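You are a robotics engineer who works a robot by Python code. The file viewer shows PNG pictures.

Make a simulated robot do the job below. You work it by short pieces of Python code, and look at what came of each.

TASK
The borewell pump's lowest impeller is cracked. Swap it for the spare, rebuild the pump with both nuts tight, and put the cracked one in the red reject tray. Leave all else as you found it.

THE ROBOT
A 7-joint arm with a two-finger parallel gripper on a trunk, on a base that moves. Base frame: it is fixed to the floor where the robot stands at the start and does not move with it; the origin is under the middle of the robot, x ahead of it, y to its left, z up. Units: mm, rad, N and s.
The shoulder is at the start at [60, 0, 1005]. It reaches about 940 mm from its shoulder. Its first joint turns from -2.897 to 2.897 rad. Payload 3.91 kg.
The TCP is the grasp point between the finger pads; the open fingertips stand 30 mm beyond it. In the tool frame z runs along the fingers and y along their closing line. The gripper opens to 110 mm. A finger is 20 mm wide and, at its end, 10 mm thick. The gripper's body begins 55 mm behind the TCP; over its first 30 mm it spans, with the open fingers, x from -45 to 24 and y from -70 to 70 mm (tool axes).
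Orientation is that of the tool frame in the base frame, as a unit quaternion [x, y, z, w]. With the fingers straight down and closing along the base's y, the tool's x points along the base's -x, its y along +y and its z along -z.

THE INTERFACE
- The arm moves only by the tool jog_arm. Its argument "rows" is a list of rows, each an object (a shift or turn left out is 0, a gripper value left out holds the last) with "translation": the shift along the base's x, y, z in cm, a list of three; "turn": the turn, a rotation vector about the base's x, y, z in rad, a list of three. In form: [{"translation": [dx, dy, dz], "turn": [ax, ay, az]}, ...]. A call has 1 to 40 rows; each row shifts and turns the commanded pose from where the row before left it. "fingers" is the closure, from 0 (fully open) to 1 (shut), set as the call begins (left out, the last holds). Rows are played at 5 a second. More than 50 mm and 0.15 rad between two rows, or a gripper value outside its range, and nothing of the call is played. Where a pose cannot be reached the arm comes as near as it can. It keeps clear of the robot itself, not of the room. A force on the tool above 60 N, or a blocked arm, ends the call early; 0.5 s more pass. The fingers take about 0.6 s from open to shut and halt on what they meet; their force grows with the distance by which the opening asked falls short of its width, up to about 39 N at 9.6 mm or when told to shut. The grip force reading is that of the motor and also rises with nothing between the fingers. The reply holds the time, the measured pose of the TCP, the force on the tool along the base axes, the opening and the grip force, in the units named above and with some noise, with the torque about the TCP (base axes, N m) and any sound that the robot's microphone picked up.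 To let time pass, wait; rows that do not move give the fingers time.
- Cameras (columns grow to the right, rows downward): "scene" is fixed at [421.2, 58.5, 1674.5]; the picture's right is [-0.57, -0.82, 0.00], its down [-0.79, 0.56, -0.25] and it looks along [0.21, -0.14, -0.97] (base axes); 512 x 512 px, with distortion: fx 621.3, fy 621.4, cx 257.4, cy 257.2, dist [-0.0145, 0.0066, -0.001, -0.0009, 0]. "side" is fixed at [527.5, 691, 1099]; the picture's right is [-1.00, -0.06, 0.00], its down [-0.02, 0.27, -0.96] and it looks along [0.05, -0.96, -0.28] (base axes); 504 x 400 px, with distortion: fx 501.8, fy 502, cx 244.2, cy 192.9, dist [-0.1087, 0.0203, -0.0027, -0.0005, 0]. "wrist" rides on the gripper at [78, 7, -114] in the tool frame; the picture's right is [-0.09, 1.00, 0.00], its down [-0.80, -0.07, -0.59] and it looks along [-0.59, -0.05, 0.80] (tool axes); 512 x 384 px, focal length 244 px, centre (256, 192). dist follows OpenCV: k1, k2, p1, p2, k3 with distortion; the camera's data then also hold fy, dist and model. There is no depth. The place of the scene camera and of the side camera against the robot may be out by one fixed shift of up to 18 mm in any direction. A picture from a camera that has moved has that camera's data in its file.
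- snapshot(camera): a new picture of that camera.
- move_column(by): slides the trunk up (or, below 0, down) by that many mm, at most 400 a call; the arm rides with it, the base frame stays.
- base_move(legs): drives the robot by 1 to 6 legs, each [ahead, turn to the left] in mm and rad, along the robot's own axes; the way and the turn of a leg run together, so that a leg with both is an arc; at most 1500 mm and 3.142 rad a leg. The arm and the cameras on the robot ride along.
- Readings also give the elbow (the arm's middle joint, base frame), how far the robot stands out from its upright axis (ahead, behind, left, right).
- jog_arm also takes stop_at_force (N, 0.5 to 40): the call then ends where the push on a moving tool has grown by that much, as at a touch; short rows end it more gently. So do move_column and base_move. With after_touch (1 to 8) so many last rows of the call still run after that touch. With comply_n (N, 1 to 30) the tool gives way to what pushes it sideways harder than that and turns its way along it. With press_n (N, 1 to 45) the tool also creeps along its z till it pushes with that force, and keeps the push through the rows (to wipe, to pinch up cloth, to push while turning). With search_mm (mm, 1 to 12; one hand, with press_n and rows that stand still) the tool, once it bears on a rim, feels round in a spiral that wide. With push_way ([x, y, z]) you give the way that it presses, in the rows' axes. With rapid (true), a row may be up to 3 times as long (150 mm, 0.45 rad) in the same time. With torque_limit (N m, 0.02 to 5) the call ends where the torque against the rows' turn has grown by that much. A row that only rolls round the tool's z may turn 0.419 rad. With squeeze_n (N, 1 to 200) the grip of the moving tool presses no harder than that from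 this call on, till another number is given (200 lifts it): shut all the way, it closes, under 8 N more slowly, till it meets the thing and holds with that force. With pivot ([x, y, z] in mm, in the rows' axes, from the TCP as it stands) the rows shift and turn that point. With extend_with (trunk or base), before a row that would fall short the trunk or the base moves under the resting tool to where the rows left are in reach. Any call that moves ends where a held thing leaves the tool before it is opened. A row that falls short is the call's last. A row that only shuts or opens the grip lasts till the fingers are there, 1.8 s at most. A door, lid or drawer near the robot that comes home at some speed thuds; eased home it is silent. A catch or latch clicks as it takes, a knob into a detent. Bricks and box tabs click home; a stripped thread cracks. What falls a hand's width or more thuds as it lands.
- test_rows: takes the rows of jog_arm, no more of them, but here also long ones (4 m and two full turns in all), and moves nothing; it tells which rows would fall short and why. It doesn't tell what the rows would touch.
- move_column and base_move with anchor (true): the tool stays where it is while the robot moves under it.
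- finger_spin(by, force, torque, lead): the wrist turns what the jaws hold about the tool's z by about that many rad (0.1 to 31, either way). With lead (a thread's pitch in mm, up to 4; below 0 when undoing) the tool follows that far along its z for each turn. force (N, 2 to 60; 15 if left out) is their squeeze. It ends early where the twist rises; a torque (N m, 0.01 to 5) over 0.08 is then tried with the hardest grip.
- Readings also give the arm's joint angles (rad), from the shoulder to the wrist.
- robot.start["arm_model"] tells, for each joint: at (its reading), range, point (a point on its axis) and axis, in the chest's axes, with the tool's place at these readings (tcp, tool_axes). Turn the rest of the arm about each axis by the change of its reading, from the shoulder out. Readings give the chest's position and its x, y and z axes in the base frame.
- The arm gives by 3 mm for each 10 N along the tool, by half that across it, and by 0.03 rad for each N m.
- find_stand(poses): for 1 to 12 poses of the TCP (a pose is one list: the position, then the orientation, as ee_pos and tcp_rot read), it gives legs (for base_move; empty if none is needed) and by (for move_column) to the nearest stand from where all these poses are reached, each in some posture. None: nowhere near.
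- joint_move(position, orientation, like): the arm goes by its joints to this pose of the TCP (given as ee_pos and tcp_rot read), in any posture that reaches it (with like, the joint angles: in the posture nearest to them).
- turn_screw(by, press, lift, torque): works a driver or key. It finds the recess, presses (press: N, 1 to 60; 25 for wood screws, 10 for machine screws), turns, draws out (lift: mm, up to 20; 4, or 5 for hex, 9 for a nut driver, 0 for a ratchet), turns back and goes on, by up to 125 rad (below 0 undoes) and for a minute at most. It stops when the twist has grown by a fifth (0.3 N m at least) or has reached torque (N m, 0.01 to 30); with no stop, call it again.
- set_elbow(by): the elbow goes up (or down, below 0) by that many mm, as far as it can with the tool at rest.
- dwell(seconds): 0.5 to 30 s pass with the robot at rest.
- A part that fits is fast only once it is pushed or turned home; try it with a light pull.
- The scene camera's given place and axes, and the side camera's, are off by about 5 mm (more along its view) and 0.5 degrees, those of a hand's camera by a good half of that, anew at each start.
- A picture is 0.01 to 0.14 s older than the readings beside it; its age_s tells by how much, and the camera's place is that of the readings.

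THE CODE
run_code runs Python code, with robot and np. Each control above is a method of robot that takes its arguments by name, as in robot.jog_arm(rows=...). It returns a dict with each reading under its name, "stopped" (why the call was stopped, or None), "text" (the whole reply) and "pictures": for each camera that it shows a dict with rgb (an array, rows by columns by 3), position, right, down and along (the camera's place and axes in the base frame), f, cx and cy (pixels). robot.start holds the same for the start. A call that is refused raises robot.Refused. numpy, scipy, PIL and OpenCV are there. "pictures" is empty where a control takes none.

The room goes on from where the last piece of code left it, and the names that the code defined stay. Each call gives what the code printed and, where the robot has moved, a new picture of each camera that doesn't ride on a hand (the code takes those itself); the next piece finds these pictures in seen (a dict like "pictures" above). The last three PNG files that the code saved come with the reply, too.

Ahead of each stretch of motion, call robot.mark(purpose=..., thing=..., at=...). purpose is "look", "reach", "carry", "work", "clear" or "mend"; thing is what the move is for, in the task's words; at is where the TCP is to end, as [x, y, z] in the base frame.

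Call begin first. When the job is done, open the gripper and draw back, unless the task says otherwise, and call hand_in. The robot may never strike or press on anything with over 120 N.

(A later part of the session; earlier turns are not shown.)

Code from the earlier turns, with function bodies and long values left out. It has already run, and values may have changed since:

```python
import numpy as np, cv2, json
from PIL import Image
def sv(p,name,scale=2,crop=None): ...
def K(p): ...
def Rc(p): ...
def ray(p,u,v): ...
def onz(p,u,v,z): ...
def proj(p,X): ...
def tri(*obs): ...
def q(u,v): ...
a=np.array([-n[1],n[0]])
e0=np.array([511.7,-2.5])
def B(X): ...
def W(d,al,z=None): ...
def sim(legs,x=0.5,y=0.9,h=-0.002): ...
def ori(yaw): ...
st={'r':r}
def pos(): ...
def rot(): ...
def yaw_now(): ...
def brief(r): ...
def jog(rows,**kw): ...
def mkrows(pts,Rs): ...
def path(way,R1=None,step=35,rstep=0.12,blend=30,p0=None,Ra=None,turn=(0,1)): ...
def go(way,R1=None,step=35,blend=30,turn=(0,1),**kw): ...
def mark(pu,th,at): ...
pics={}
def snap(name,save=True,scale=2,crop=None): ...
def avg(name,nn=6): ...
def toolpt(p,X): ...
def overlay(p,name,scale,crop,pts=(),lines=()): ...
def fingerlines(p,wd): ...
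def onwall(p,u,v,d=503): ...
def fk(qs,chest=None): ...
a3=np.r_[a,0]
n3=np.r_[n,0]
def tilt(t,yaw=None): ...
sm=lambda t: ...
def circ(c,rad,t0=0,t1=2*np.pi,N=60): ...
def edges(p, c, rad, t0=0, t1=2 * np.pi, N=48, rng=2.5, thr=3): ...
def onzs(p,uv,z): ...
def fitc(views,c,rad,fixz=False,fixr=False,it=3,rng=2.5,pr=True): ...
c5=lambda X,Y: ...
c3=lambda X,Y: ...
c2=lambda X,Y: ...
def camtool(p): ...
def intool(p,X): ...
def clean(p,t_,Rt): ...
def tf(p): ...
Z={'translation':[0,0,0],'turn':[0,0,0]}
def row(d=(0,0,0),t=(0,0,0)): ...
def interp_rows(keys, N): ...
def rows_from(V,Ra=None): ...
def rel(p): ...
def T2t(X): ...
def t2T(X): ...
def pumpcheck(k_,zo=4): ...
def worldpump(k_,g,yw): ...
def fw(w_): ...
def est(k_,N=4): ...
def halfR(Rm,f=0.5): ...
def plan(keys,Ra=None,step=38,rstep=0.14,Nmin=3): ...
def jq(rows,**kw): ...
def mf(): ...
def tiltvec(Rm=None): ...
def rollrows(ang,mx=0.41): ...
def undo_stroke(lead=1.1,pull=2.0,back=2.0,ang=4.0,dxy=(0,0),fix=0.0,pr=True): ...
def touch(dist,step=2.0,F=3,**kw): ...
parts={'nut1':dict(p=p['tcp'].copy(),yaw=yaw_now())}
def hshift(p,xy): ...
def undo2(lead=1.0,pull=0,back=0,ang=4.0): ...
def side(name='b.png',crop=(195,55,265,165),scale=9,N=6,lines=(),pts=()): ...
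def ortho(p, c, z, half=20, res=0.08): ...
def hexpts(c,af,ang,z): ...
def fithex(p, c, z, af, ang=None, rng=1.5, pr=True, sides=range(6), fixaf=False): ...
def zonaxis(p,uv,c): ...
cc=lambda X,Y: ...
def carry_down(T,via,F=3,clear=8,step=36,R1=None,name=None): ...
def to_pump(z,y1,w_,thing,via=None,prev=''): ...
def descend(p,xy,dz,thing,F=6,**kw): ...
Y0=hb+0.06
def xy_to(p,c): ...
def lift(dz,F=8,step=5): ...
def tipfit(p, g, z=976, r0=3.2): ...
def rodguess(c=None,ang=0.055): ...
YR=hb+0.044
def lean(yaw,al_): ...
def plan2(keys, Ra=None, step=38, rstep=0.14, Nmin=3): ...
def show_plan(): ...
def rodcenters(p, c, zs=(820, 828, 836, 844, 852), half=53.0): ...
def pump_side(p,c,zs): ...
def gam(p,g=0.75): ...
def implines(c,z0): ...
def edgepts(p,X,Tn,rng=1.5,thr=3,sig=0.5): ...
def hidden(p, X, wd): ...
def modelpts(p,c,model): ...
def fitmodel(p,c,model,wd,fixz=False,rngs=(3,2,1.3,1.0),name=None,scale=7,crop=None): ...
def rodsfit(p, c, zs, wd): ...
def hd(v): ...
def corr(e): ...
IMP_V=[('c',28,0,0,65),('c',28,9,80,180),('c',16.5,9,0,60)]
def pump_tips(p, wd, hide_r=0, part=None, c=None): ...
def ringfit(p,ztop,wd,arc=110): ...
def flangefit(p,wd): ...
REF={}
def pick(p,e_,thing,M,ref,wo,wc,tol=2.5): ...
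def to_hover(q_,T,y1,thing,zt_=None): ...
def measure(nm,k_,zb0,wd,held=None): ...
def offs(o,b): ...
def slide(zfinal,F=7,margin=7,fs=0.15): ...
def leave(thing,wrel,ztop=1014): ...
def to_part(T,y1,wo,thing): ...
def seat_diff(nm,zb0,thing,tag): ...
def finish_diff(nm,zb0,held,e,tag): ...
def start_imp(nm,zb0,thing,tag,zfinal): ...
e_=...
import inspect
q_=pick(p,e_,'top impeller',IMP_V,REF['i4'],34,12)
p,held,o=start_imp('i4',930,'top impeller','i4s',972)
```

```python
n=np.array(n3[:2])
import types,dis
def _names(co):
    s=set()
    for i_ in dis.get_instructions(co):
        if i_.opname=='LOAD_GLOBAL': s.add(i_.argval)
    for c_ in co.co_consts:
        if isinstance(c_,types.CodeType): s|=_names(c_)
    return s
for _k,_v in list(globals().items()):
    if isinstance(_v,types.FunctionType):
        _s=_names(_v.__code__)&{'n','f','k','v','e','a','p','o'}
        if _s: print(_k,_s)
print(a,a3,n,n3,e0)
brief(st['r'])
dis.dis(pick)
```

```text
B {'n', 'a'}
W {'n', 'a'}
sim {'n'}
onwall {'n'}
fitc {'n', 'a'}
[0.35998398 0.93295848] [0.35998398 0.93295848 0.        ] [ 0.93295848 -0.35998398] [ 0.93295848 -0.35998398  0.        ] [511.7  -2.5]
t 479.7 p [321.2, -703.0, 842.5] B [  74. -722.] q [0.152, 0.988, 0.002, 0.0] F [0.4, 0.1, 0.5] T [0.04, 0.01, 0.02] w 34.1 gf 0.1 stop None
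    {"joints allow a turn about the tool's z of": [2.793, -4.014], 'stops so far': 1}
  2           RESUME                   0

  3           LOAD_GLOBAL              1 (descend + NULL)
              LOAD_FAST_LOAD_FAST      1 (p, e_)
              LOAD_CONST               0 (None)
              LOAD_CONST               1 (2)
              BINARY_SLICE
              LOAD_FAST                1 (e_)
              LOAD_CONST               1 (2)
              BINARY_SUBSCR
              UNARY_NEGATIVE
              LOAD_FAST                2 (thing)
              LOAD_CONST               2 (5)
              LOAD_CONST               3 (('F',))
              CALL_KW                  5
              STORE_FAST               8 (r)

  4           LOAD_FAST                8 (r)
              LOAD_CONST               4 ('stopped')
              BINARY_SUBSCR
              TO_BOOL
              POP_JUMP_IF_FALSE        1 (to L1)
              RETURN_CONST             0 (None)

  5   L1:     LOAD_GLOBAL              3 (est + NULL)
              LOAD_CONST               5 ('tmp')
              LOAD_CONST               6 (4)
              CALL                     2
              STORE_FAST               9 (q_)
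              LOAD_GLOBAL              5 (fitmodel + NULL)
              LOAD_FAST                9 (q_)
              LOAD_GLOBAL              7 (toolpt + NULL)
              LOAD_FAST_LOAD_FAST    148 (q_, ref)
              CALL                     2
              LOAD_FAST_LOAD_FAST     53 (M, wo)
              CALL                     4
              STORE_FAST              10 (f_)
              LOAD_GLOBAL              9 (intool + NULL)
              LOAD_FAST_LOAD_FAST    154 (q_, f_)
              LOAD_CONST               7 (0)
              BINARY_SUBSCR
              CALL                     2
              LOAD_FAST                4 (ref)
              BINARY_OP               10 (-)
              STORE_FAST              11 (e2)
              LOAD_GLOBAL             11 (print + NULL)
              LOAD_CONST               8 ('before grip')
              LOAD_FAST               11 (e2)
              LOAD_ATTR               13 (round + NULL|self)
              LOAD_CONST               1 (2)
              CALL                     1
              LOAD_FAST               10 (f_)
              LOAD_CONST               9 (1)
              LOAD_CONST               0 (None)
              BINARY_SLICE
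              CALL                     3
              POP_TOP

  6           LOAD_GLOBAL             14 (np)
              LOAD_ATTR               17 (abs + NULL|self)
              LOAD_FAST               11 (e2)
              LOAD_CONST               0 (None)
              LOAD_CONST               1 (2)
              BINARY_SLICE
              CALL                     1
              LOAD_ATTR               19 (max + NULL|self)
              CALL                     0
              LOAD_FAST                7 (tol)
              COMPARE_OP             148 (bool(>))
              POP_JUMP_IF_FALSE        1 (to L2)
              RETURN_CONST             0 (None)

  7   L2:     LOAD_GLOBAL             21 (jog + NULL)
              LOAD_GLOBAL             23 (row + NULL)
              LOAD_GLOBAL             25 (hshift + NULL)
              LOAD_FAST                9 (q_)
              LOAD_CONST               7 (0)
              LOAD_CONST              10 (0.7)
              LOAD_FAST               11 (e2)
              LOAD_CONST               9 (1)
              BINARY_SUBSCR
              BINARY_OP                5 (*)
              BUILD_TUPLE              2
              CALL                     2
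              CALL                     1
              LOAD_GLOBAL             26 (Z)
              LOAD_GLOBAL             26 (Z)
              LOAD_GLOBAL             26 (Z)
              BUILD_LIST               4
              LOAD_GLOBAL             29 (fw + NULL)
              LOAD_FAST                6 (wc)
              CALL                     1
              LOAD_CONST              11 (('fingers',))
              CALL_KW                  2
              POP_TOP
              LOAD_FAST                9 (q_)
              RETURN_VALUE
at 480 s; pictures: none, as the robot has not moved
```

```python
q_=est('tmp',4)
f_=fitmodel(q_,toolpt(q_,REF['i4']),IMP_V,34)
e2=intool(q_,f_[0])-REF['i4']
print('before grip',e2.round(2),f_[1:])
assert np.abs(e2[:2]).max()<=2.5
jog([row(hshift(q_,(0,0.7*e2[1]))),Z,Z,Z],fingers=fw(12))
to_hover(q_,pics['i4d']['tcp']+np.array([0.5,0,1.5]),yaw_now(),'top impeller')
print(pos(), pics['i4d']['tcp'])
p,held,o=start_imp('i4',930,'top impeller','i4s',972)
print(pos(),held,o)
```

```text
before grip [ 0.07 -0.3   0.42] (62, 0.23)
t 481.0 p [321.8, -702.9, 844.1] B [  75. -722.] q [0.151, 0.989, -0.001, -0.002] F [-0.3, -0.5, 0.6] T [-0.01, 0.03, 0.03] w 19.7 gf 28.3 stop None
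    {'mean force': [0.16, 0.01, -0.01], "joints allow a turn about the tool's z of": [2.793, -4.014], 'stops so far': 1}
t 485.8 p [662.9, -737.0, 1012.1] B [ 405. -631.] q [0.151, 0.989, -0.003, 0.0] F [0.0, 0.7, -0.9] T [-0.04, -0.04, 0.02] w 19.7 gf 28.8 stop None
    {"joints allow a turn about the tool's z of": [2.793, -3.491], 'stops so far': 1}
[-2.639, -0.974, -2.018, 1.052, -0.848, 1.541, 0.382] [-0.006  0.001  0.   ]
[ 662.9 -737.  1012.1] [ 660.55164026 -736.67085341 1011.52374588]
held [-1.37  0.36 45.13] vs [-1.77  0.24 44.08] (61, 0.31)
{'tips': array([0.68, 0.21]), 'ring': array([ 1.95, -0.29]), 'flange': array([ 0.01, -0.11]), 'z': np.float64(968.1), 'n': 2, 'an': np.float64(0.04531844936836826), 'tilt': array([-0.0058,  0.0005,  0.    ]), 'yaw': np.float64(0.0652)}
[ 0.4475 -0.255 ]
t 486.9 p [660.4, -738.1, 1005.2] B [ 404. -633.] q [0.151, 0.989, -0.002, -0.001] F [-0.4, -1.0, -1.2] T [0.01, 0.0, -0.04] w 19.7 gf 28.8 stop None
    {"joints allow a turn about the tool's z of": [2.793, -3.491], 'stops so far': 1}
{'tips': array([-0.02,  0.19]), 'ring': array([ 1.44, -0.45]), 'flange': array([-0.6 , -0.39]), 'z': np.float64(960.1), 'n': 2, 'an': np.float64(0.04574210700581105), 'tilt': array([-0.0045,  0.0015,  0.    ]), 'yaw': np.float64(0.0652)}
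[-0.1825 -0.375 ]
t 489.6 p [660.9, -737.7, 986.4] B [ 404. -632.] q [0.151, 0.989, -0.002, -0.001] F [-0.8, -0.5, -0.5] T [0.0, -0.02, 0.02] w 19.7 gf 28.3 stop None
    {'mean force': [0.51, -0.18, -1.28], "joints allow a turn about the tool's z of": [2.793, -3.491], 'stops so far': 1}
{'tips': array([0.1 , 0.46]), 'ring': array([ 1.42, -0.17]), 'flange': array([-0.36, -0.21]), 'z': np.float64(941.5), 'n': 2, 'an': np.float64(0.04449909013007097), 'tilt': array([-0.0045,  0.0013,  0.    ]), 'yaw': np.float64(0.0652)}
[-0.0675 -0.125 ]
[ 660.9 -737.7  986.4] [-1.37419426  0.35996064 45.12979665] {'tips': array([0.1 , 0.46]), 'ring': array([ 1.42, -0.17]), 'flange': array([-0.36, -0.21]), 'z': np.float64(941.5), 'n': 2, 'an': np.float64(0.04449909013007097), 'tilt': array([-0.0045,  0.0013,  0.    ]), 'yaw': np.float64(0.0652)}
at 490 s; pictures: scene, side
```

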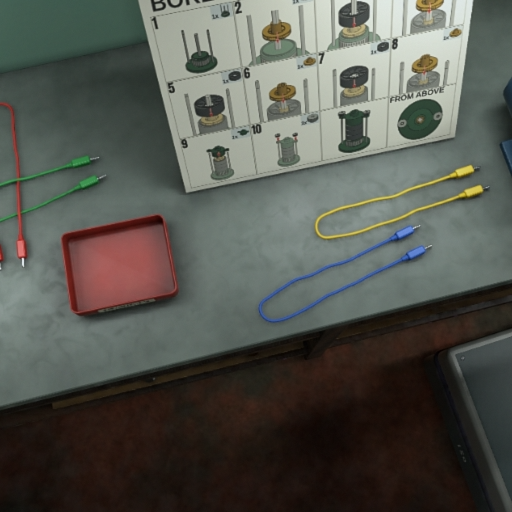

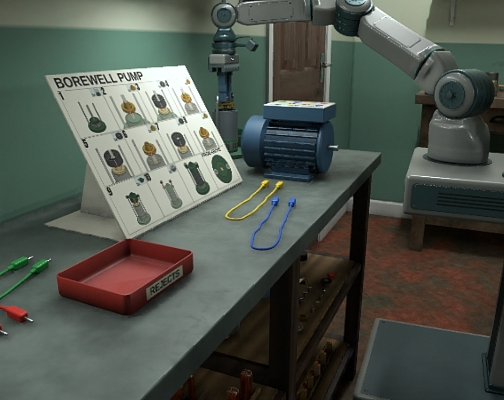

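```python
r=slide(972.8)
p=est('i4s9',4)
print(toolpt(p,held), pos())
sv(p,'a.png',2); sv(pics['i4c'],'b.png',2)
```

```text
t 490.5 p [660.3, -737.4, 980.7] B [ 403. -632.] q [0.152, 0.988, 0.001, 0.002] F [0.4, 0.0, -0.9] T [-0.03, 0.03, 0.02] w 19.7 gf 29.0 stop None
    {"joints allow a turn about the tool's z of": [2.793, -3.491], 'stops so far': 1}
t 492.5 p [660.9, -737.3, 974.3] B [ 404. -632.] q [0.152, 0.988, 0.001, 0.002] F [1.2, -0.3, 0.8] T [-0.04, -0.02, -0.02] w 19.7 gf 28.3 stop stopped in row 7: the force on the tool changed by as much as was asked; the commanded pose now lies on the row's line, as far along as the tool got
    {"joints allow a turn about the tool's z of": [2.793, -3.491], 'stops so far': 1, 'stopped in row 7': "the force on the tool changed by as much as was asked; the commanded pose now lies on the row's line, as far along as the tool got"}
[ 662.39201828 -736.90501084  928.93168701] [ 660.9 -737.3  974.3]
at 492 s; pictures: scene, side, a.png, b.png
```

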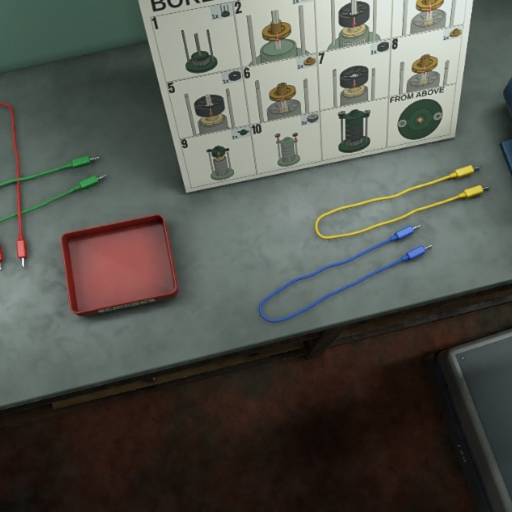

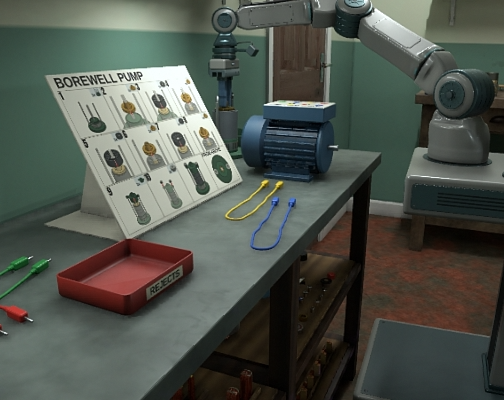

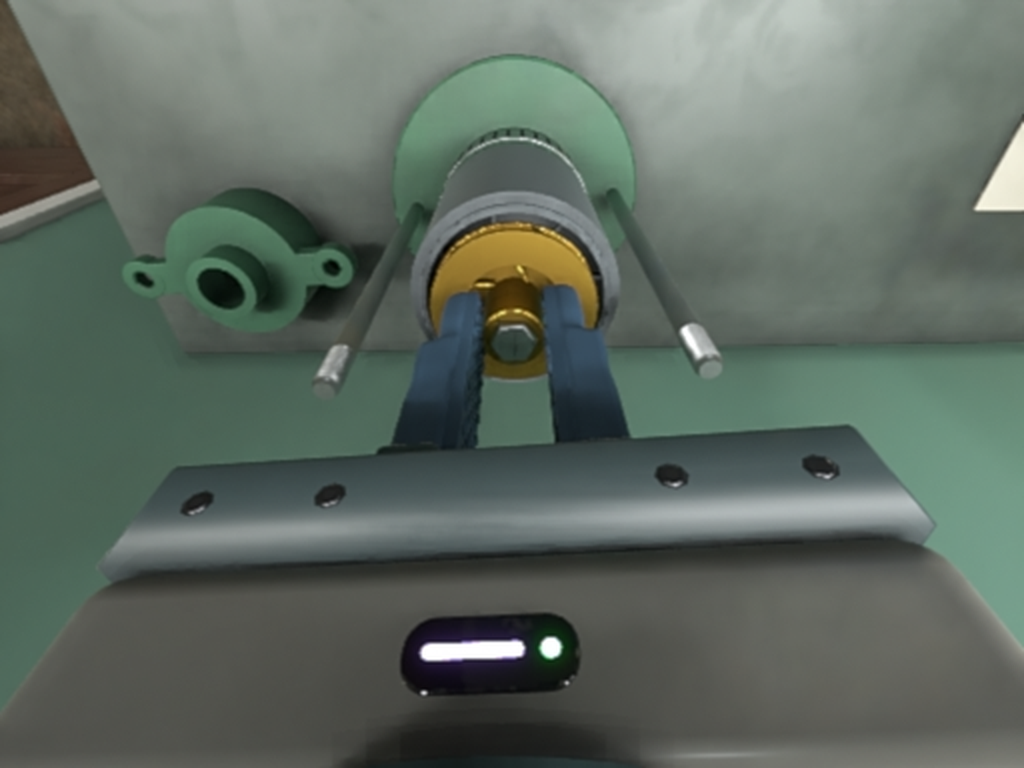

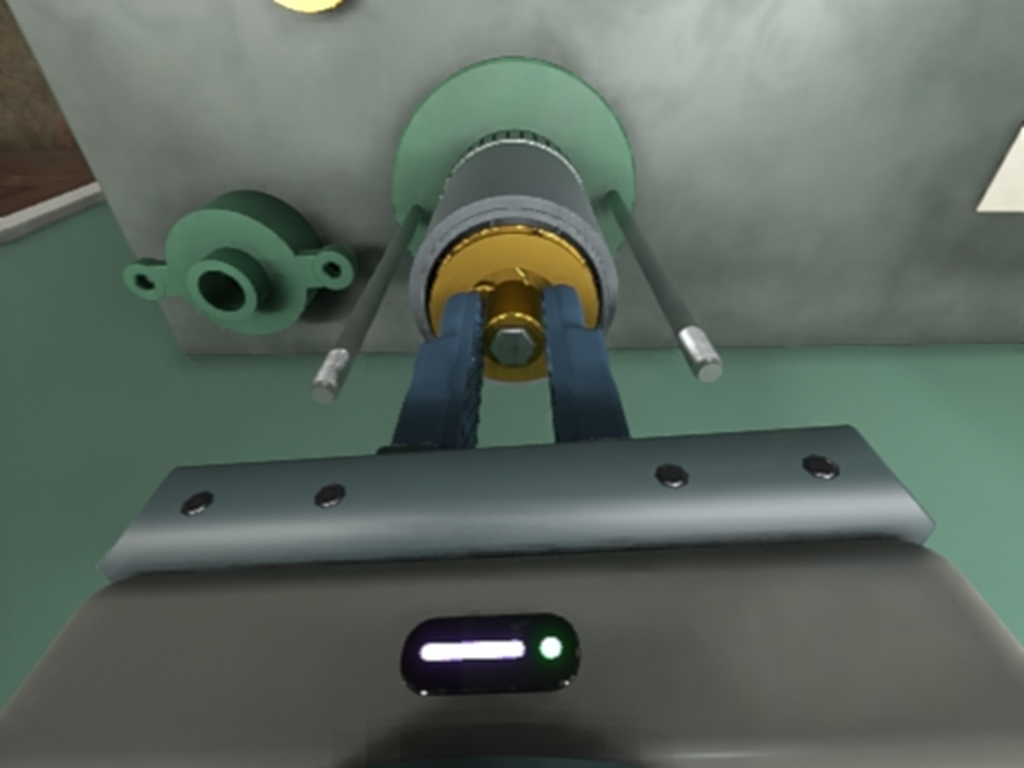

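```python
for k_ in ['c1','c2','c3','c4','c5','c6']: print(k_,pics[k_]['tcp'].round(1),B(pics[k_]['tcp']),[x for x in pics[k_].keys()])
from PIL import Image
def mosaic(keys,name,scale=1,crop=None,cols=3):
    ims=[]
    for k_ in keys:
        im=Image.fromarray(np.clip(pics[k_]['rgb'],0,255).astype(np.uint8))
        if crop: im=im.crop(crop)
        ims.append(im.resize((int(im.width*scale),int(im.height*scale)),Image.BICUBIC))
    w_,h_=ims[0].size; rows_=(len(ims)+cols-1)//cols
    M_=Image.new('RGB',(w_*min(cols,len(ims)),h_*rows_))
    for i_,im in enumerate(ims): M_.paste(im,((i_%cols)*w_,(i_//cols)*h_))
    M_.save(name)
mosaic(['c1','c2','c3','c4','c5','c6'],'a.png',1.6,(100,10,412,260))
dis.dis(leave)
dis.dis(to_part)
```

```text
AD_FAST                4 (N)
               LOAD_CONST               2 (2)
               BINARY_OP               10 (-)
               CALL                     1
               LOAD_CONST               8 (0.7)
               BUILD_TUPLE              3
               BINARY_SUBSCR
               STORE_FAST_LOAD_FAST    85 (w_, w_)
               LOAD_FAST                5 (w_)
               LOAD_ATTR               23 (sum + NULL|self)
               CALL                     0
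               BINARY_OP               24 (/=)
               STORE_FAST               5 (w_)

   5           LOAD_GLOBAL              5 (jq + NULL)
               LOAD_FAST                5 (w_)
               GET_ITER
               LOAD_FAST_AND_CLEAR      6 (x)
               SWAP                     2
       L1:     BUILD_LIST               0
               SWAP                     2
               GET_ITER
       L2:     FOR_ITER                19 (to L3)
               STORE_FAST               6 (x)
               LOAD_GLOBAL             25 (row + NULL)
               LOAD_CONST               9 (0)
               LOAD_CONST               9 (0)
               LOAD_FAST_LOAD_FAST     54 (dz, x)
               BINARY_OP                5 (*)
               BUILD_TUPLE              3
               CALL                     1
               LIST_APPEND              2
               JUMP_BACKWARD           21 (to L2)
       L3:     END_FOR
               POP_TOP
       L4:     SWAP                     2
               STORE_FAST               6 (x)
               CALL                     1
               RETURN_VALUE

  --   L5:     SWAP                     2
               POP_TOP

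   5           SWAP                     2
               STORE_FAST               6 (x)
               RERAISE                  0
ExceptionTable:
  L1 to L4 -> L5 [4]
  6           RESUME                   0

  7           LOAD_GLOBAL              1 (est + NULL)
              LOAD_CONST               1 ('top_')
              LOAD_FAST                3 (thing)
              BINARY_OP                0 (+)
              LOAD_CONST               2 (3)
              CALL                     2
              STORE_FAST_LOAD_FAST    68 (p, p)
              LOAD_CONST               3 ('tcp')
              BINARY_SUBSCR
              STORE_FAST               5 (s0)
              LOAD_GLOBAL              3 (yaw_now + NULL)
              CALL                     0
              STORE_FAST               6 (y0)
              LOAD_GLOBAL              5 (B + NULL)
              LOAD_FAST                0 (T)
              CALL                     1
              STORE_FAST               7 (b1)
              LOAD_GLOBAL              7 (mark + NULL)
              LOAD_CONST               4 ('reach')
              LOAD_FAST_LOAD_FAST     48 (thing, T)
              CALL                     3
              POP_TOP

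  8           LOAD_CONST               5 (0)
              LOAD_FAST_LOAD_FAST     86 (s0, y0)
              BUILD_TUPLE              3
              LOAD_CONST               6 (0.25)
              LOAD_GLOBAL              9 (W + NULL)
              LOAD_CONST               7 (335)
              LOAD_CONST               8 (-642)
              LOAD_FAST                5 (s0)
              LOAD_CONST               9 (2)
              BINARY_SUBSCR
              LOAD_CONST              10 (4)
              BINARY_OP                0 (+)
              CALL                     3
              LOAD_FAST_LOAD_FAST     97 (y0, y1)
              LOAD_FAST                6 (y0)
              BINARY_OP               10 (-)
              LOAD_CONST              11 (0.15)
              BINARY_OP                5 (*)
              BINARY_OP                0 (+)
              BUILD_TUPLE              3
              LOAD_CONST              12 (0.72)
              LOAD_GLOBAL              9 (W + NULL)
              LOAD_CONST              13 (0.85)
              LOAD_FAST                7 (b1)
              LOAD_CONST               5 (0)
              BINARY_SUBSCR
              BINARY_OP                5 (*)
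              LOAD_CONST              14 (50.25)
              BINARY_OP                0 (+)
              LOAD_CONST              13 (0.85)
              LOAD_FAST                7 (b1)
              LOAD_CONST              15 (1)
              BINARY_SUBSCR
              BINARY_OP                5 (*)
              LOAD_CONST              16 (96.3)
              BINARY_OP               10 (-)
              LOAD_FAST                0 (T)
              LOAD_CONST               9 (2)
              BINARY_SUBSCR
              LOAD_CONST              17 (62)
              BINARY_OP                0 (+)
              CALL                     3
              LOAD_FAST_LOAD_FAST     97 (y0, y1)
              LOAD_FAST                6 (y0)
              BINARY_OP               10 (-)
              LOAD_CONST              13 (0.85)
              BINARY_OP                5 (*)
              BINARY_OP                0 (+)
              BUILD_TUPLE              3
              LOAD_CONST              15 (1)
              LOAD_FAST_LOAD_FAST      1 (T, y1)
              BUILD_TUPLE              3
              BUILD_LIST               4
              STORE_FAST               8 (keys)

  9           LOAD_GLOBAL             11 (plan + NULL)
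              LOAD_FAST                8 (keys)
              LOAD_GLOBAL             13 (halfR + NULL)
              LOAD_FAST                4 (p)
              LOAD_CONST              18 ('R')
              BINARY_SUBSCR
              CALL                     1
              LOAD_CONST              19 (42)
              LOAD_CONST              20 (0.145)
              LOAD_CONST              21 (('step', 'rstep'))
              CALL_KW                  4
              STORE_FAST               9 (rows)

 10           LOAD_GLOBAL             14 (robot)
              LOAD_ATTR               17 (test_rows + NULL|self)
              LOAD_FAST                9 (rows)
              LOAD_CONST              22 (('rows',))
              CALL_KW                  1
              LOAD_CONST              23 ('text')
              BINARY_SUBSCR
              STORE_FAST              10 (t_)

 11           LOAD_CONST              24 ('every row')
              LOAD_FAST               10 (t_)
              CONTAINS_OP              1
              POP_JUMP_IF_FALSE       12 (to L1)
              LOAD_GLOBAL             19 (print + NULL)
              LOAD_FAST               10 (t_)
              CALL                     1
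              POP_TOP
              RETURN_CONST            25 (False)

 12   L1:     LOAD_GLOBAL             21 (jog + NULL)
              LOAD_FAST                9 (rows)
              LOAD_GLOBAL             23 (fw + NULL)
              LOAD_FAST                2 (wo)
              CALL                     1
              LOAD_CONST              26 (('fingers',))
              CALL_KW                  2
              STORE_FAST              11 (r)
              LOAD_GLOBAL             19 (print + NULL)
              LOAD_GLOBAL             25 (len + NULL)
              LOAD_FAST                9 (rows)
              CALL                     1
              LOAD_GLOBAL             26 (st)
              LOAD_CONST              27 ('r')
              BINARY_SUBSCR
              LOAD_CONST              28 ('joint angles')
              BINARY_SUBSCR
              LOAD_GLOBAL             29 (tiltvec + NULL)
              CALL                     0
              LOAD_ATTR               31 (round + NULL|self)
              LOAD_CONST               2 (3)
              CALL                     1
              CALL                     3
              POP_TOP
              LOAD_FAST               11 (r)
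              LOAD_CONST              29 ('stopped')
              BINARY_SUBSCR
              LOAD_CONST               0 (None)
              IS_OP                    0
              RETURN_VALUE
at 492 s; pictures: a.png
```

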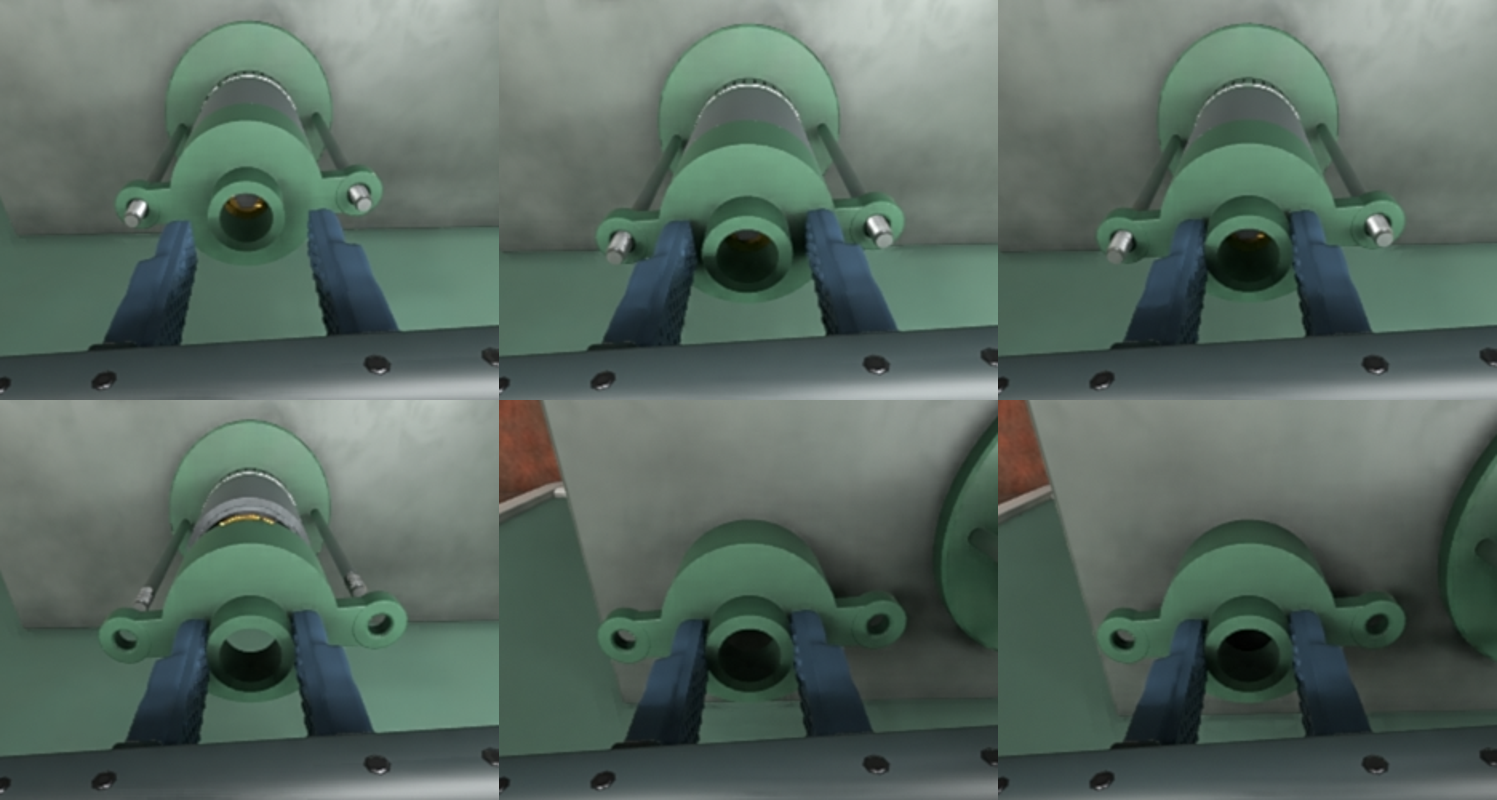

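```python
print([ (k_,pics[k_]['tcp'].round(1)) for k_ in ['c1','c2','c3','c4','c5','c6']])
r=leave('top impeller',34,1016)
p=est('top_cap',3)
T=pics['c6']['tcp']+np.array([0,0,24.])
s0=p['tcp']
way=[W(404,-660,1022),W(410,-760,1020),W(432,-783,960),T]
rows=path(way,R1=ori(Y0),step=38,blend=35,Ra=halfR(p['R']))
t_=robot.test_rows(rows=rows)['text']; print(len(rows),t_[:300])
if 'every row' in t_:
    mark('reach','cap',T)
    jog(rows,fingers=fw(46))
    p=est('c7',4); sv(p,'a.png',2)
    print(p['tcp'],tiltvec(),yaw_now())
```

```text
[('c1', array([ 663.2, -736.8, 1029.1])), ('c2', array([ 661.7, -737.9,  997.3])), ('c3', array([ 662.2, -737.9,  997.9])), ('c4', array([ 662.5, -738.1, 1041.9])), ('c5', array([ 635.7, -890.6,  877.9])), ('c6', array([ 634.1, -890.2,  867.3]))]
8 every row is in reach
t 496.0 p [632.5, -890.1, 890.1] B [ 432. -785.] q [0.152, 0.988, 0.001, 0.001] F [-0.2, 0.2, 1.0] T [-0.03, 0.0, 0.03] w 46.4 gf 0.2 stop None
    {"joints allow a turn about the tool's z of": [2.967, -3.142], 'stops so far': 1}
[ 632.58100813 -889.31155363  890.2429426 ] [ 0.00167325 -0.00228171  0.        ] -0.3052967478394007
at 496 s; pictures: scene, side, a.png
```

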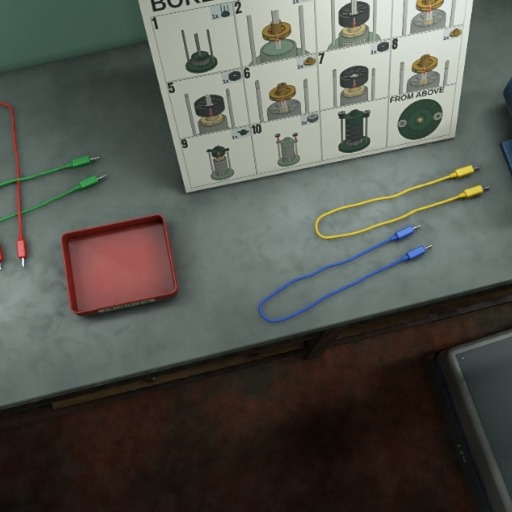

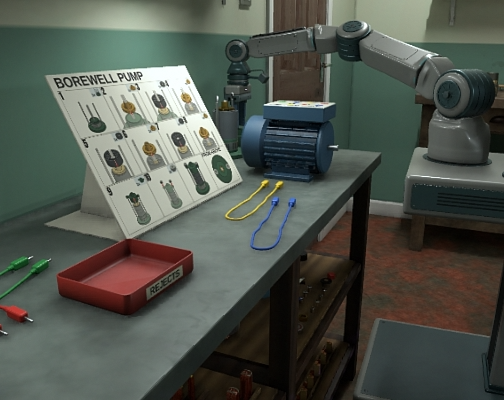

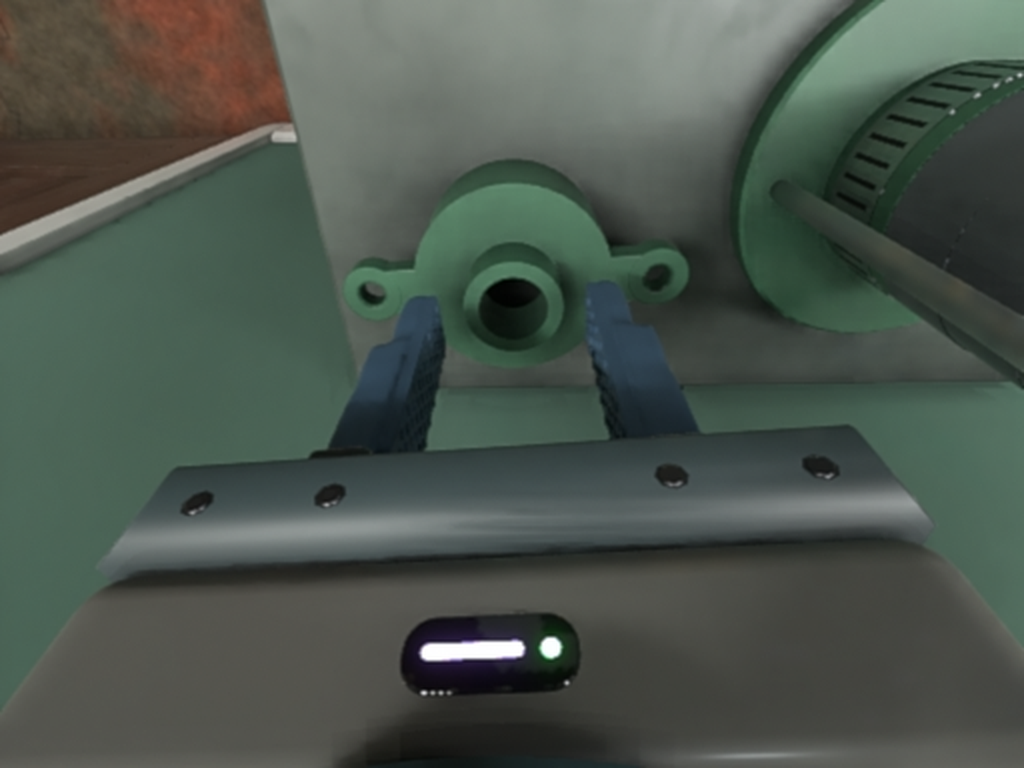

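```python
def capfit(p,zt,pr=False):
    # zt: guess of boss top in tool z
    c0=toolpt(p,np.array([-1.,0,zt]))
    out=fitc([(p,)],c0,11.85,fixr=True,pr=pr)
    return out
for k_,zt in [('c2',16),('c3',16),('c4',16),('c6',16),('c7',39)]:
    o_=capfit(pics[k_],zt,True)
    print(k_,o_)
```

```text
c [ 661.91 -738.76  981.62] B [ 405.2 -632.8] r 11.85 n [48] med 0.09
c2 (array([ 661.91139175, -738.7607671 ,  981.6174754 ]), 11.85)
c [ 662.73 -737.9   981.77] B [ 405.6 -631.7] r 11.85 n [40] med 0.1
c3 (array([ 662.72636892, -737.90498991,  981.76755651]), 11.85)
c [ 662.45 -737.96 1026.51] B [ 405.4 -631.9] r 11.85 n [48] med 0.12
c4 (array([ 662.44742843, -737.9563419 , 1026.50625169]), 11.85)
c [ 634.82 -890.35  850.77] B [ 434.5 -784. ] r 11.85 n [47] med 0.1
c6 (array([ 634.81577003, -890.35055117,  850.7677799 ]), 11.85)
c [ 634.45 -889.82  851.23] B [ 433.9 -783.6] r 11.85 n [48] med 0.09
c7 (array([ 634.44785857, -889.81515765,  851.23147395]), 11.85)
at 496 s; pictures: none, as the robot has not moved
```

```python
def earfit(p,c,dz=16,r_=5.3,pr=False):
    res=[]
    for s_ in (-1,1):
        g=c+s_*53*aR3-np.array([0,0,dz])
        o_=fitc([(p,)],g,r_,fixz=True,pr=pr,rng=2.0)
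        res.append(o_)
    d_=res[1][0]-res[0][0]
    return res, np.arctan2(d_[1],d_[0])-np.pi/2, np.linalg.norm(d_)
aR3=np.array([-np.sin(YR),np.cos(YR),0])
for k_,zt in [('c4',16),('c6',16),('c7',39)]:
    c_=capfit(pics[k_],zt)[0]
    res,an_,L_=earfit(pics[k_],c_,pr=True)
    print(k_,intool(pics[k_],c_).round(2),an_,YR,L_,[intool(pics[k_],x[0]).round(2) for x in res])
```

```text
c [ 643.85 -786.41 1010.51] B [ 405.5 -683.8] r 4.92 n [48] med 0.13
c [ 677.51 -687.64 1010.51] B [ 401.3 -579.5] r 4.9 n [48] med 0.11
c4 [ 0.18  0.16 15.42] -0.3285219128551258 -0.3242507233437806 104.345469184896 [array([  3.35, -51.64,  31.4 ]), array([ 1.07, 52.68, 31.42])]
c [ 615.8  -939.16  834.77] B [ 434.3 -836.4] r 4.96 n [48] med 0.18
c [ 649.89 -839.83  834.77] B [ 430.4 -731.5] r 4.69 n [48] med 0.03
c6 [-0.68  0.07 16.54] -0.3306899573463722 -0.3242507233437806 105.01684690173272 [array([  2.81, -52.25,  32.39]), array([ 0.26, 52.74, 32.67])]
c [ 615.65 -938.71  835.23] B [ 434. -836.] r 4.93 n [48] med 0.1
c [ 650.19 -839.33  835.23] B [ 430.4 -730.9] r 5.22 n [48] med 0.19
c7 [-1.850e+00 -3.000e-02  3.902e+01] -0.3344692809179559 -0.3242507233437806 105.2131831562677 [array([  1.5 , -52.36,  54.86]), array([-1.73, 52.8 , 55.17])]
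at 496 s; pictures: none, as the robot has not moved
```

```python
c_=capfit(p,39)[0]
CAPREF=np.array([-0.4,0.1,16.0])
e_=intool(p,c_)-CAPREF
r=descend(p,0.8*e_[:2],-e_[2],'cap',F=5)
p=est('c8',4)
c_=capfit(p,16)[0]; e2=intool(p,c_)-CAPREF
print(e2.round(2), r['stopped'])
if np.abs(e2[:2]).max()<2.5 and abs(e2[2])<3:
    jog([row(hshift(p,(0,0.7*e2[1]))),Z,Z,Z],fingers=1.0)
    p=est('c9',4); sv(p,'a.png',2)
    c_=capfit(p,16)[0]; print(intool(p,c_).round(2), earfit(p,c_)[1:], yaw_now())
```

```text
t 497.3 p [634.5, -890.3, 868.0] B [ 434. -784.] q [0.154, 0.988, -0.001, -0.002] F [-0.2, 0.2, 0.7] T [0.01, 0.02, 0.01] w 46.4 gf 0.1 stop None
    {"joints allow a turn about the tool's z of": [2.967, -3.142], 'stops so far': 1}
[-1.03 -0.71  0.58] None
t 498.5 p [634.4, -890.6, 868.1] B [ 434. -784.] q [0.154, 0.988, 0.0, -0.002] F [-0.9, 0.5, 1.8] T [-0.13, -0.06, 0.02] w 33.9 gf 39.5 stop None
    {'mean force': [0.22, -0.11, 0.47], "joints allow a turn about the tool's z of": [2.967, -3.142], 'stops so far': 1}
[-1.41  0.   16.61] (np.float64(-0.3321829014415736), np.float64(104.94708036890286)) -0.3092512053772805
at 499 s; pictures: scene, side, a.png
```

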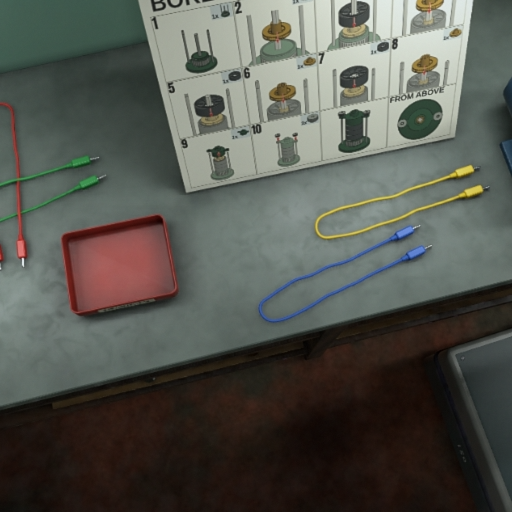

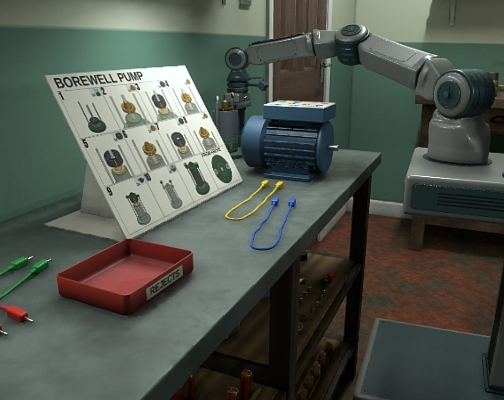

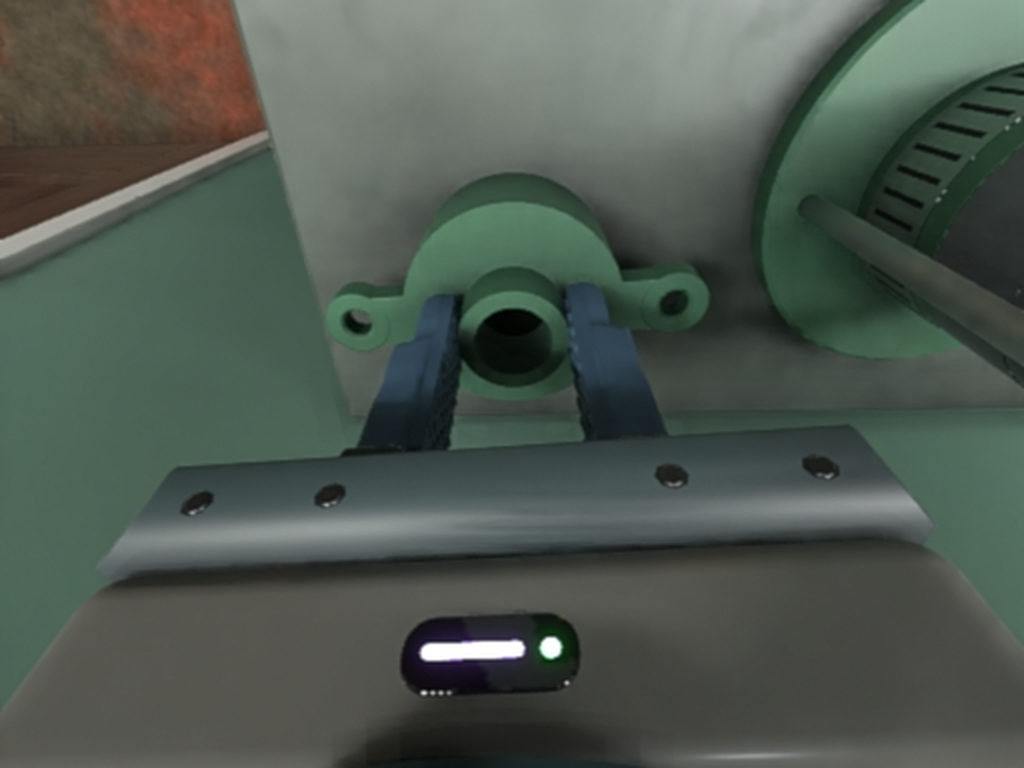

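```python
CAPH=intool(p,c_)
T=np.array([660.9,-737.4,1040.])
way=[W(433,-785,950),W(394,-772,1056),W(401,-690,1056),np.r_[T[:2],1055],T]
rows=path(way,R1=ori(Y0+0.003),step=34,blend=18,Ra=halfR(p['R']))
t_=robot.test_rows(rows=rows)['text']; print(len(rows),t_[:300])
P_=p['tcp']+np.cumsum([np.array(r_['translation'])*10 for r_ in rows],0)
print([(tuple(B(x)),round(x[2])) for x in P_])
```

```text
12 every row is in reach
[((np.float64(434.0), np.float64(-784.0)), 884), ((np.float64(433.0), np.float64(-784.0)), 915), ((np.float64(432.0), np.float64(-784.0)), 946), ((np.float64(423.0), np.float64(-781.0)), 975), ((np.float64(413.0), np.float64(-777.0)), 1004), ((np.float64(402.0), np.float64(-774.0)), 1033), ((np.float64(395.0), np.float64(-759.0)), 1056), ((np.float64(397.0), np.float64(-728.0)), 1056), ((np.float64(400.0), np.float64(-697.0)), 1056), ((np.float64(402.0), np.float64(-666.0)), 1056), ((np.float64(403.0), np.float64(-636.0)), 1053), ((np.float64(403.0), np.float64(-631.0)), 1040)]
at 499 s; pictures: scene, side
```

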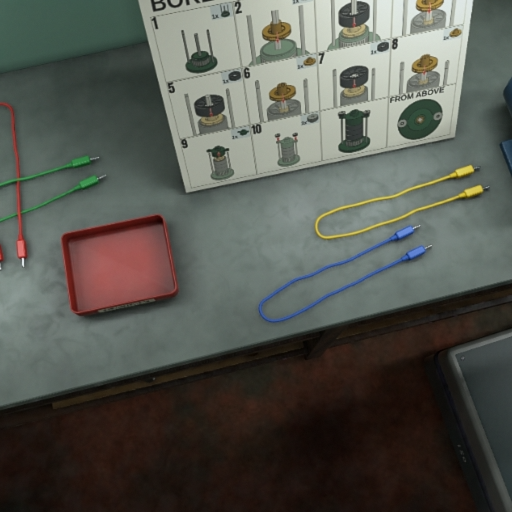

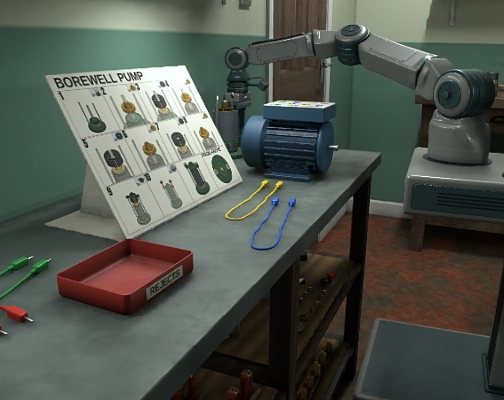

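```python
mark('carry','cap',T)
jog(rows)
p=est('c10',4); 
c_=capfit(p,16)[0]; print(intool(p,c_).round(2), earfit(p,c_)[1:], yaw_now(),tiltvec())
mosaic(['c10','c4'],'a.png',3,(130,10,382,230))
```

```text
t 501.5 p [660.5, -736.5, 1039.2] B [ 403. -631.] q [0.15, 0.989, 0.0, -0.002] F [0.5, 0.0, -5.2] T [0.02, 0.02, 0.01] w 33.9 gf 38.7 stop None
    {"joints allow a turn about the tool's z of": [2.793, -3.491], 'stops so far': 1}
[-0.63  0.08 15.64] (np.float64(-0.321197346237855), np.float64(104.46202172123051)) -0.30104118846556893 [ 0.00059963  0.00395353 -0.        ]
at 501 s; pictures: scene, side, a.png
```

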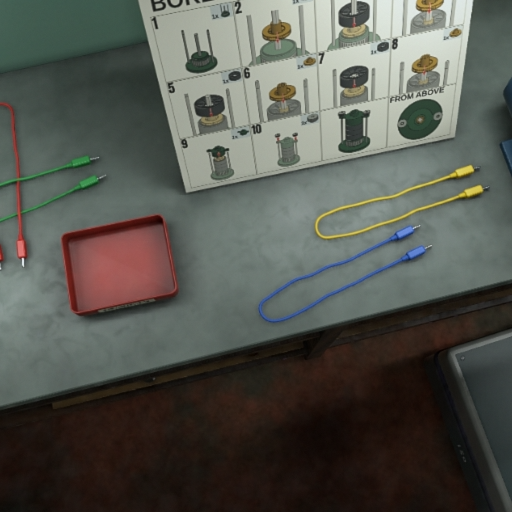

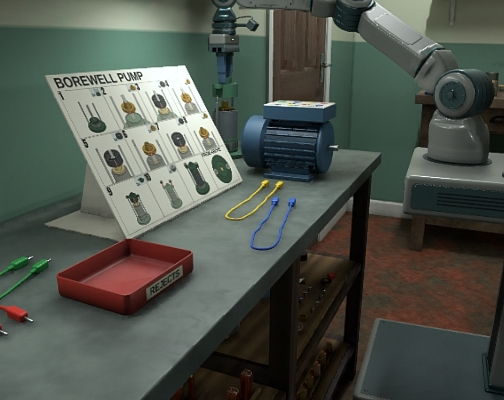

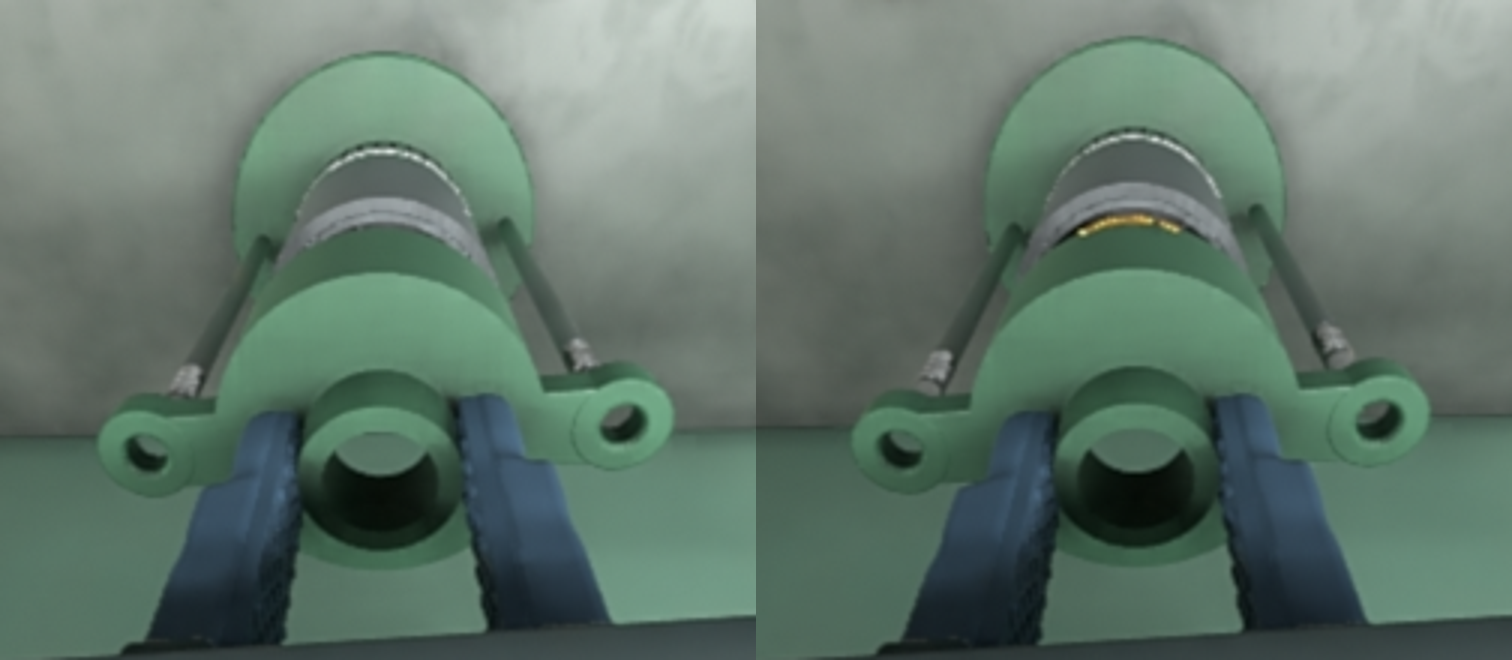

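```python
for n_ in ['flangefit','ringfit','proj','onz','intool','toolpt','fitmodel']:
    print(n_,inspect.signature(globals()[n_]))
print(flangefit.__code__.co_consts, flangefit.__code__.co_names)
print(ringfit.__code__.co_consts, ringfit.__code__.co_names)
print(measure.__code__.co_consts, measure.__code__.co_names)
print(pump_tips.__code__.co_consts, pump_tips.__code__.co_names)
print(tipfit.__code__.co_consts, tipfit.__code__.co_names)
print(list(p.keys()))
```

```text
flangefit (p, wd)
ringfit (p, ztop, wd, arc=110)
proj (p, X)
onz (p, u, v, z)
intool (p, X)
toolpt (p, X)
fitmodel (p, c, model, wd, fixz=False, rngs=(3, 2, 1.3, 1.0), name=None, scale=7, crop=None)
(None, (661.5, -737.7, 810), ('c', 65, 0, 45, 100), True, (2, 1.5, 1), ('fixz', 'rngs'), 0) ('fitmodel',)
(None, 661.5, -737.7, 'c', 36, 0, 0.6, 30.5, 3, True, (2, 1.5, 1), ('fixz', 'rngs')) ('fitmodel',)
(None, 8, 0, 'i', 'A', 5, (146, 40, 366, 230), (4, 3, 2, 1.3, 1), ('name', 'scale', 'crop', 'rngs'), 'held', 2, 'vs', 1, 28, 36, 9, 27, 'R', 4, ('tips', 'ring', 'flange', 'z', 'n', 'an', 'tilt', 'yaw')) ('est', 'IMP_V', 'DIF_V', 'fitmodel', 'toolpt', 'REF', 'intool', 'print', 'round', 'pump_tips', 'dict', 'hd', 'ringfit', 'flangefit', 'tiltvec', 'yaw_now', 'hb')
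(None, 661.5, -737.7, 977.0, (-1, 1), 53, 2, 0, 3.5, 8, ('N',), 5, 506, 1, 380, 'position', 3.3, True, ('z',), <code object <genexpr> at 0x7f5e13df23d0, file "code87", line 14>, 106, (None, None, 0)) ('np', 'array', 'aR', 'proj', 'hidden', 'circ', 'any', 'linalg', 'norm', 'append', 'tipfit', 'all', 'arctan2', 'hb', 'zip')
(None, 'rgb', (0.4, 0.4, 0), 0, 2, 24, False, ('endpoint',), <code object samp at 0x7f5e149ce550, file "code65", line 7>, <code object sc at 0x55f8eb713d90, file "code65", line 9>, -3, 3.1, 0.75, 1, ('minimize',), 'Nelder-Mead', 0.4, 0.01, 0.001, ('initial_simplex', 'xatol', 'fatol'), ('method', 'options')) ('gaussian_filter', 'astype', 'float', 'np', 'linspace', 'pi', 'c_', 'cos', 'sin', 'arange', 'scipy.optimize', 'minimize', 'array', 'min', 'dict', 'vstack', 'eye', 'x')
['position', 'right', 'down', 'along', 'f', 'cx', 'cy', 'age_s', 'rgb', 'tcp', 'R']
at 501 s; pictures: none, as the robot has not moved
```

```python
from scipy.ndimage import gaussian_filter,map_coordinates
def rodoff(p,xy,zs,r=4.0):
    # lateral offset (mm) of a vertical rod's image from the guess xy, by symmetric edge pairs
    img=gaussian_filter(p['rgb'].astype(float),(0.5,0.5,0))
    cam=np.array(p['position']); d=np.r_[np.array(xy)-cam[:2],0]; d/=np.linalg.norm(d); t=np.array([-d[1],d[0],0])
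    ss=np.arange(-9,9.01,0.1); prof=[]
    for z in zs:
        X=np.r_[xy,z]+ss[:,None]*t
        uv=np.array([proj(p,x) for x in X])
        prof.append(np.stack([map_coordinates(img[...,c],[uv[:,1],uv[:,0]],order=1) for c in range(3)],1))
    prof=np.mean(prof,0); g=np.linalg.norm(np.gradient(prof,axis=0),axis=1)
    g=gaussian_filter(g,2)
    L=ss<0; 
    def pk(m):
        i=np.argmax(np.where(m,g,0)); w=slice(max(i-6,0),i+7); return (ss[w]*g[w]**2).sum()/(g[w]**2).sum()
    e1=pk((ss>-7.5)&(ss<-1.8)); e2=pk((ss<7.5)&(ss>1.8))
    return (e1+e2)/2,e2-e1,t
AX=np.array([661.5,-737.7])
for k_ in ['c1','c3','c4','top_cap','c10']:
    q=pics[k_]
    fl=flangefit(q,34)
    out=[rodoff(q,AX+s_*53*aR3[:2],np.arange(880,925,5.)) for s_ in (-1,1)]
    print(k_,'flange',np.round(fl,2),'rods',[(round(x[0],2),round(x[1],2)) for x in out], 'tilt',tiltvec(q['R']).round(4))
    if k_ in('c4','c10','top_cap'): print('  ring',ringfit(q,930,34))
    if k_!='top_cap':
        c_=capfit(q,(q['tcp'][2]-982) if k_=='c1' else 16)[0]; res,an_,L_=earfit(q,c_,dz=17.5)
        print('  boss',c_.round(2),'ears mid',((res[0][0]+res[1][0])/2).round(2),an_,L_)
```

```text
Traceback (most recent call last):
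  File "code113", line 22, in <module>
    out=[rodoff(q,AX+s_*53*aR3[:2],np.arange(880,925,5.)) for s_ in (-1,1)]
         ~~~~~~^^^^^^^^^^^^^^^^^^^^^^^^^^^^^^^^^^^^^^^^^^
  File "code113", line 10, in rodoff
    prof.append(np.stack([map_coordinates(img[...,c],[uv[:,1],uv[:,0]],order=1) for c in range(3)],1))
                                                      ~~^^^^^
IndexError: index 1 is out of bounds for axis 1 with size 1
at 501 s; pictures: none, as the robot has not moved
```

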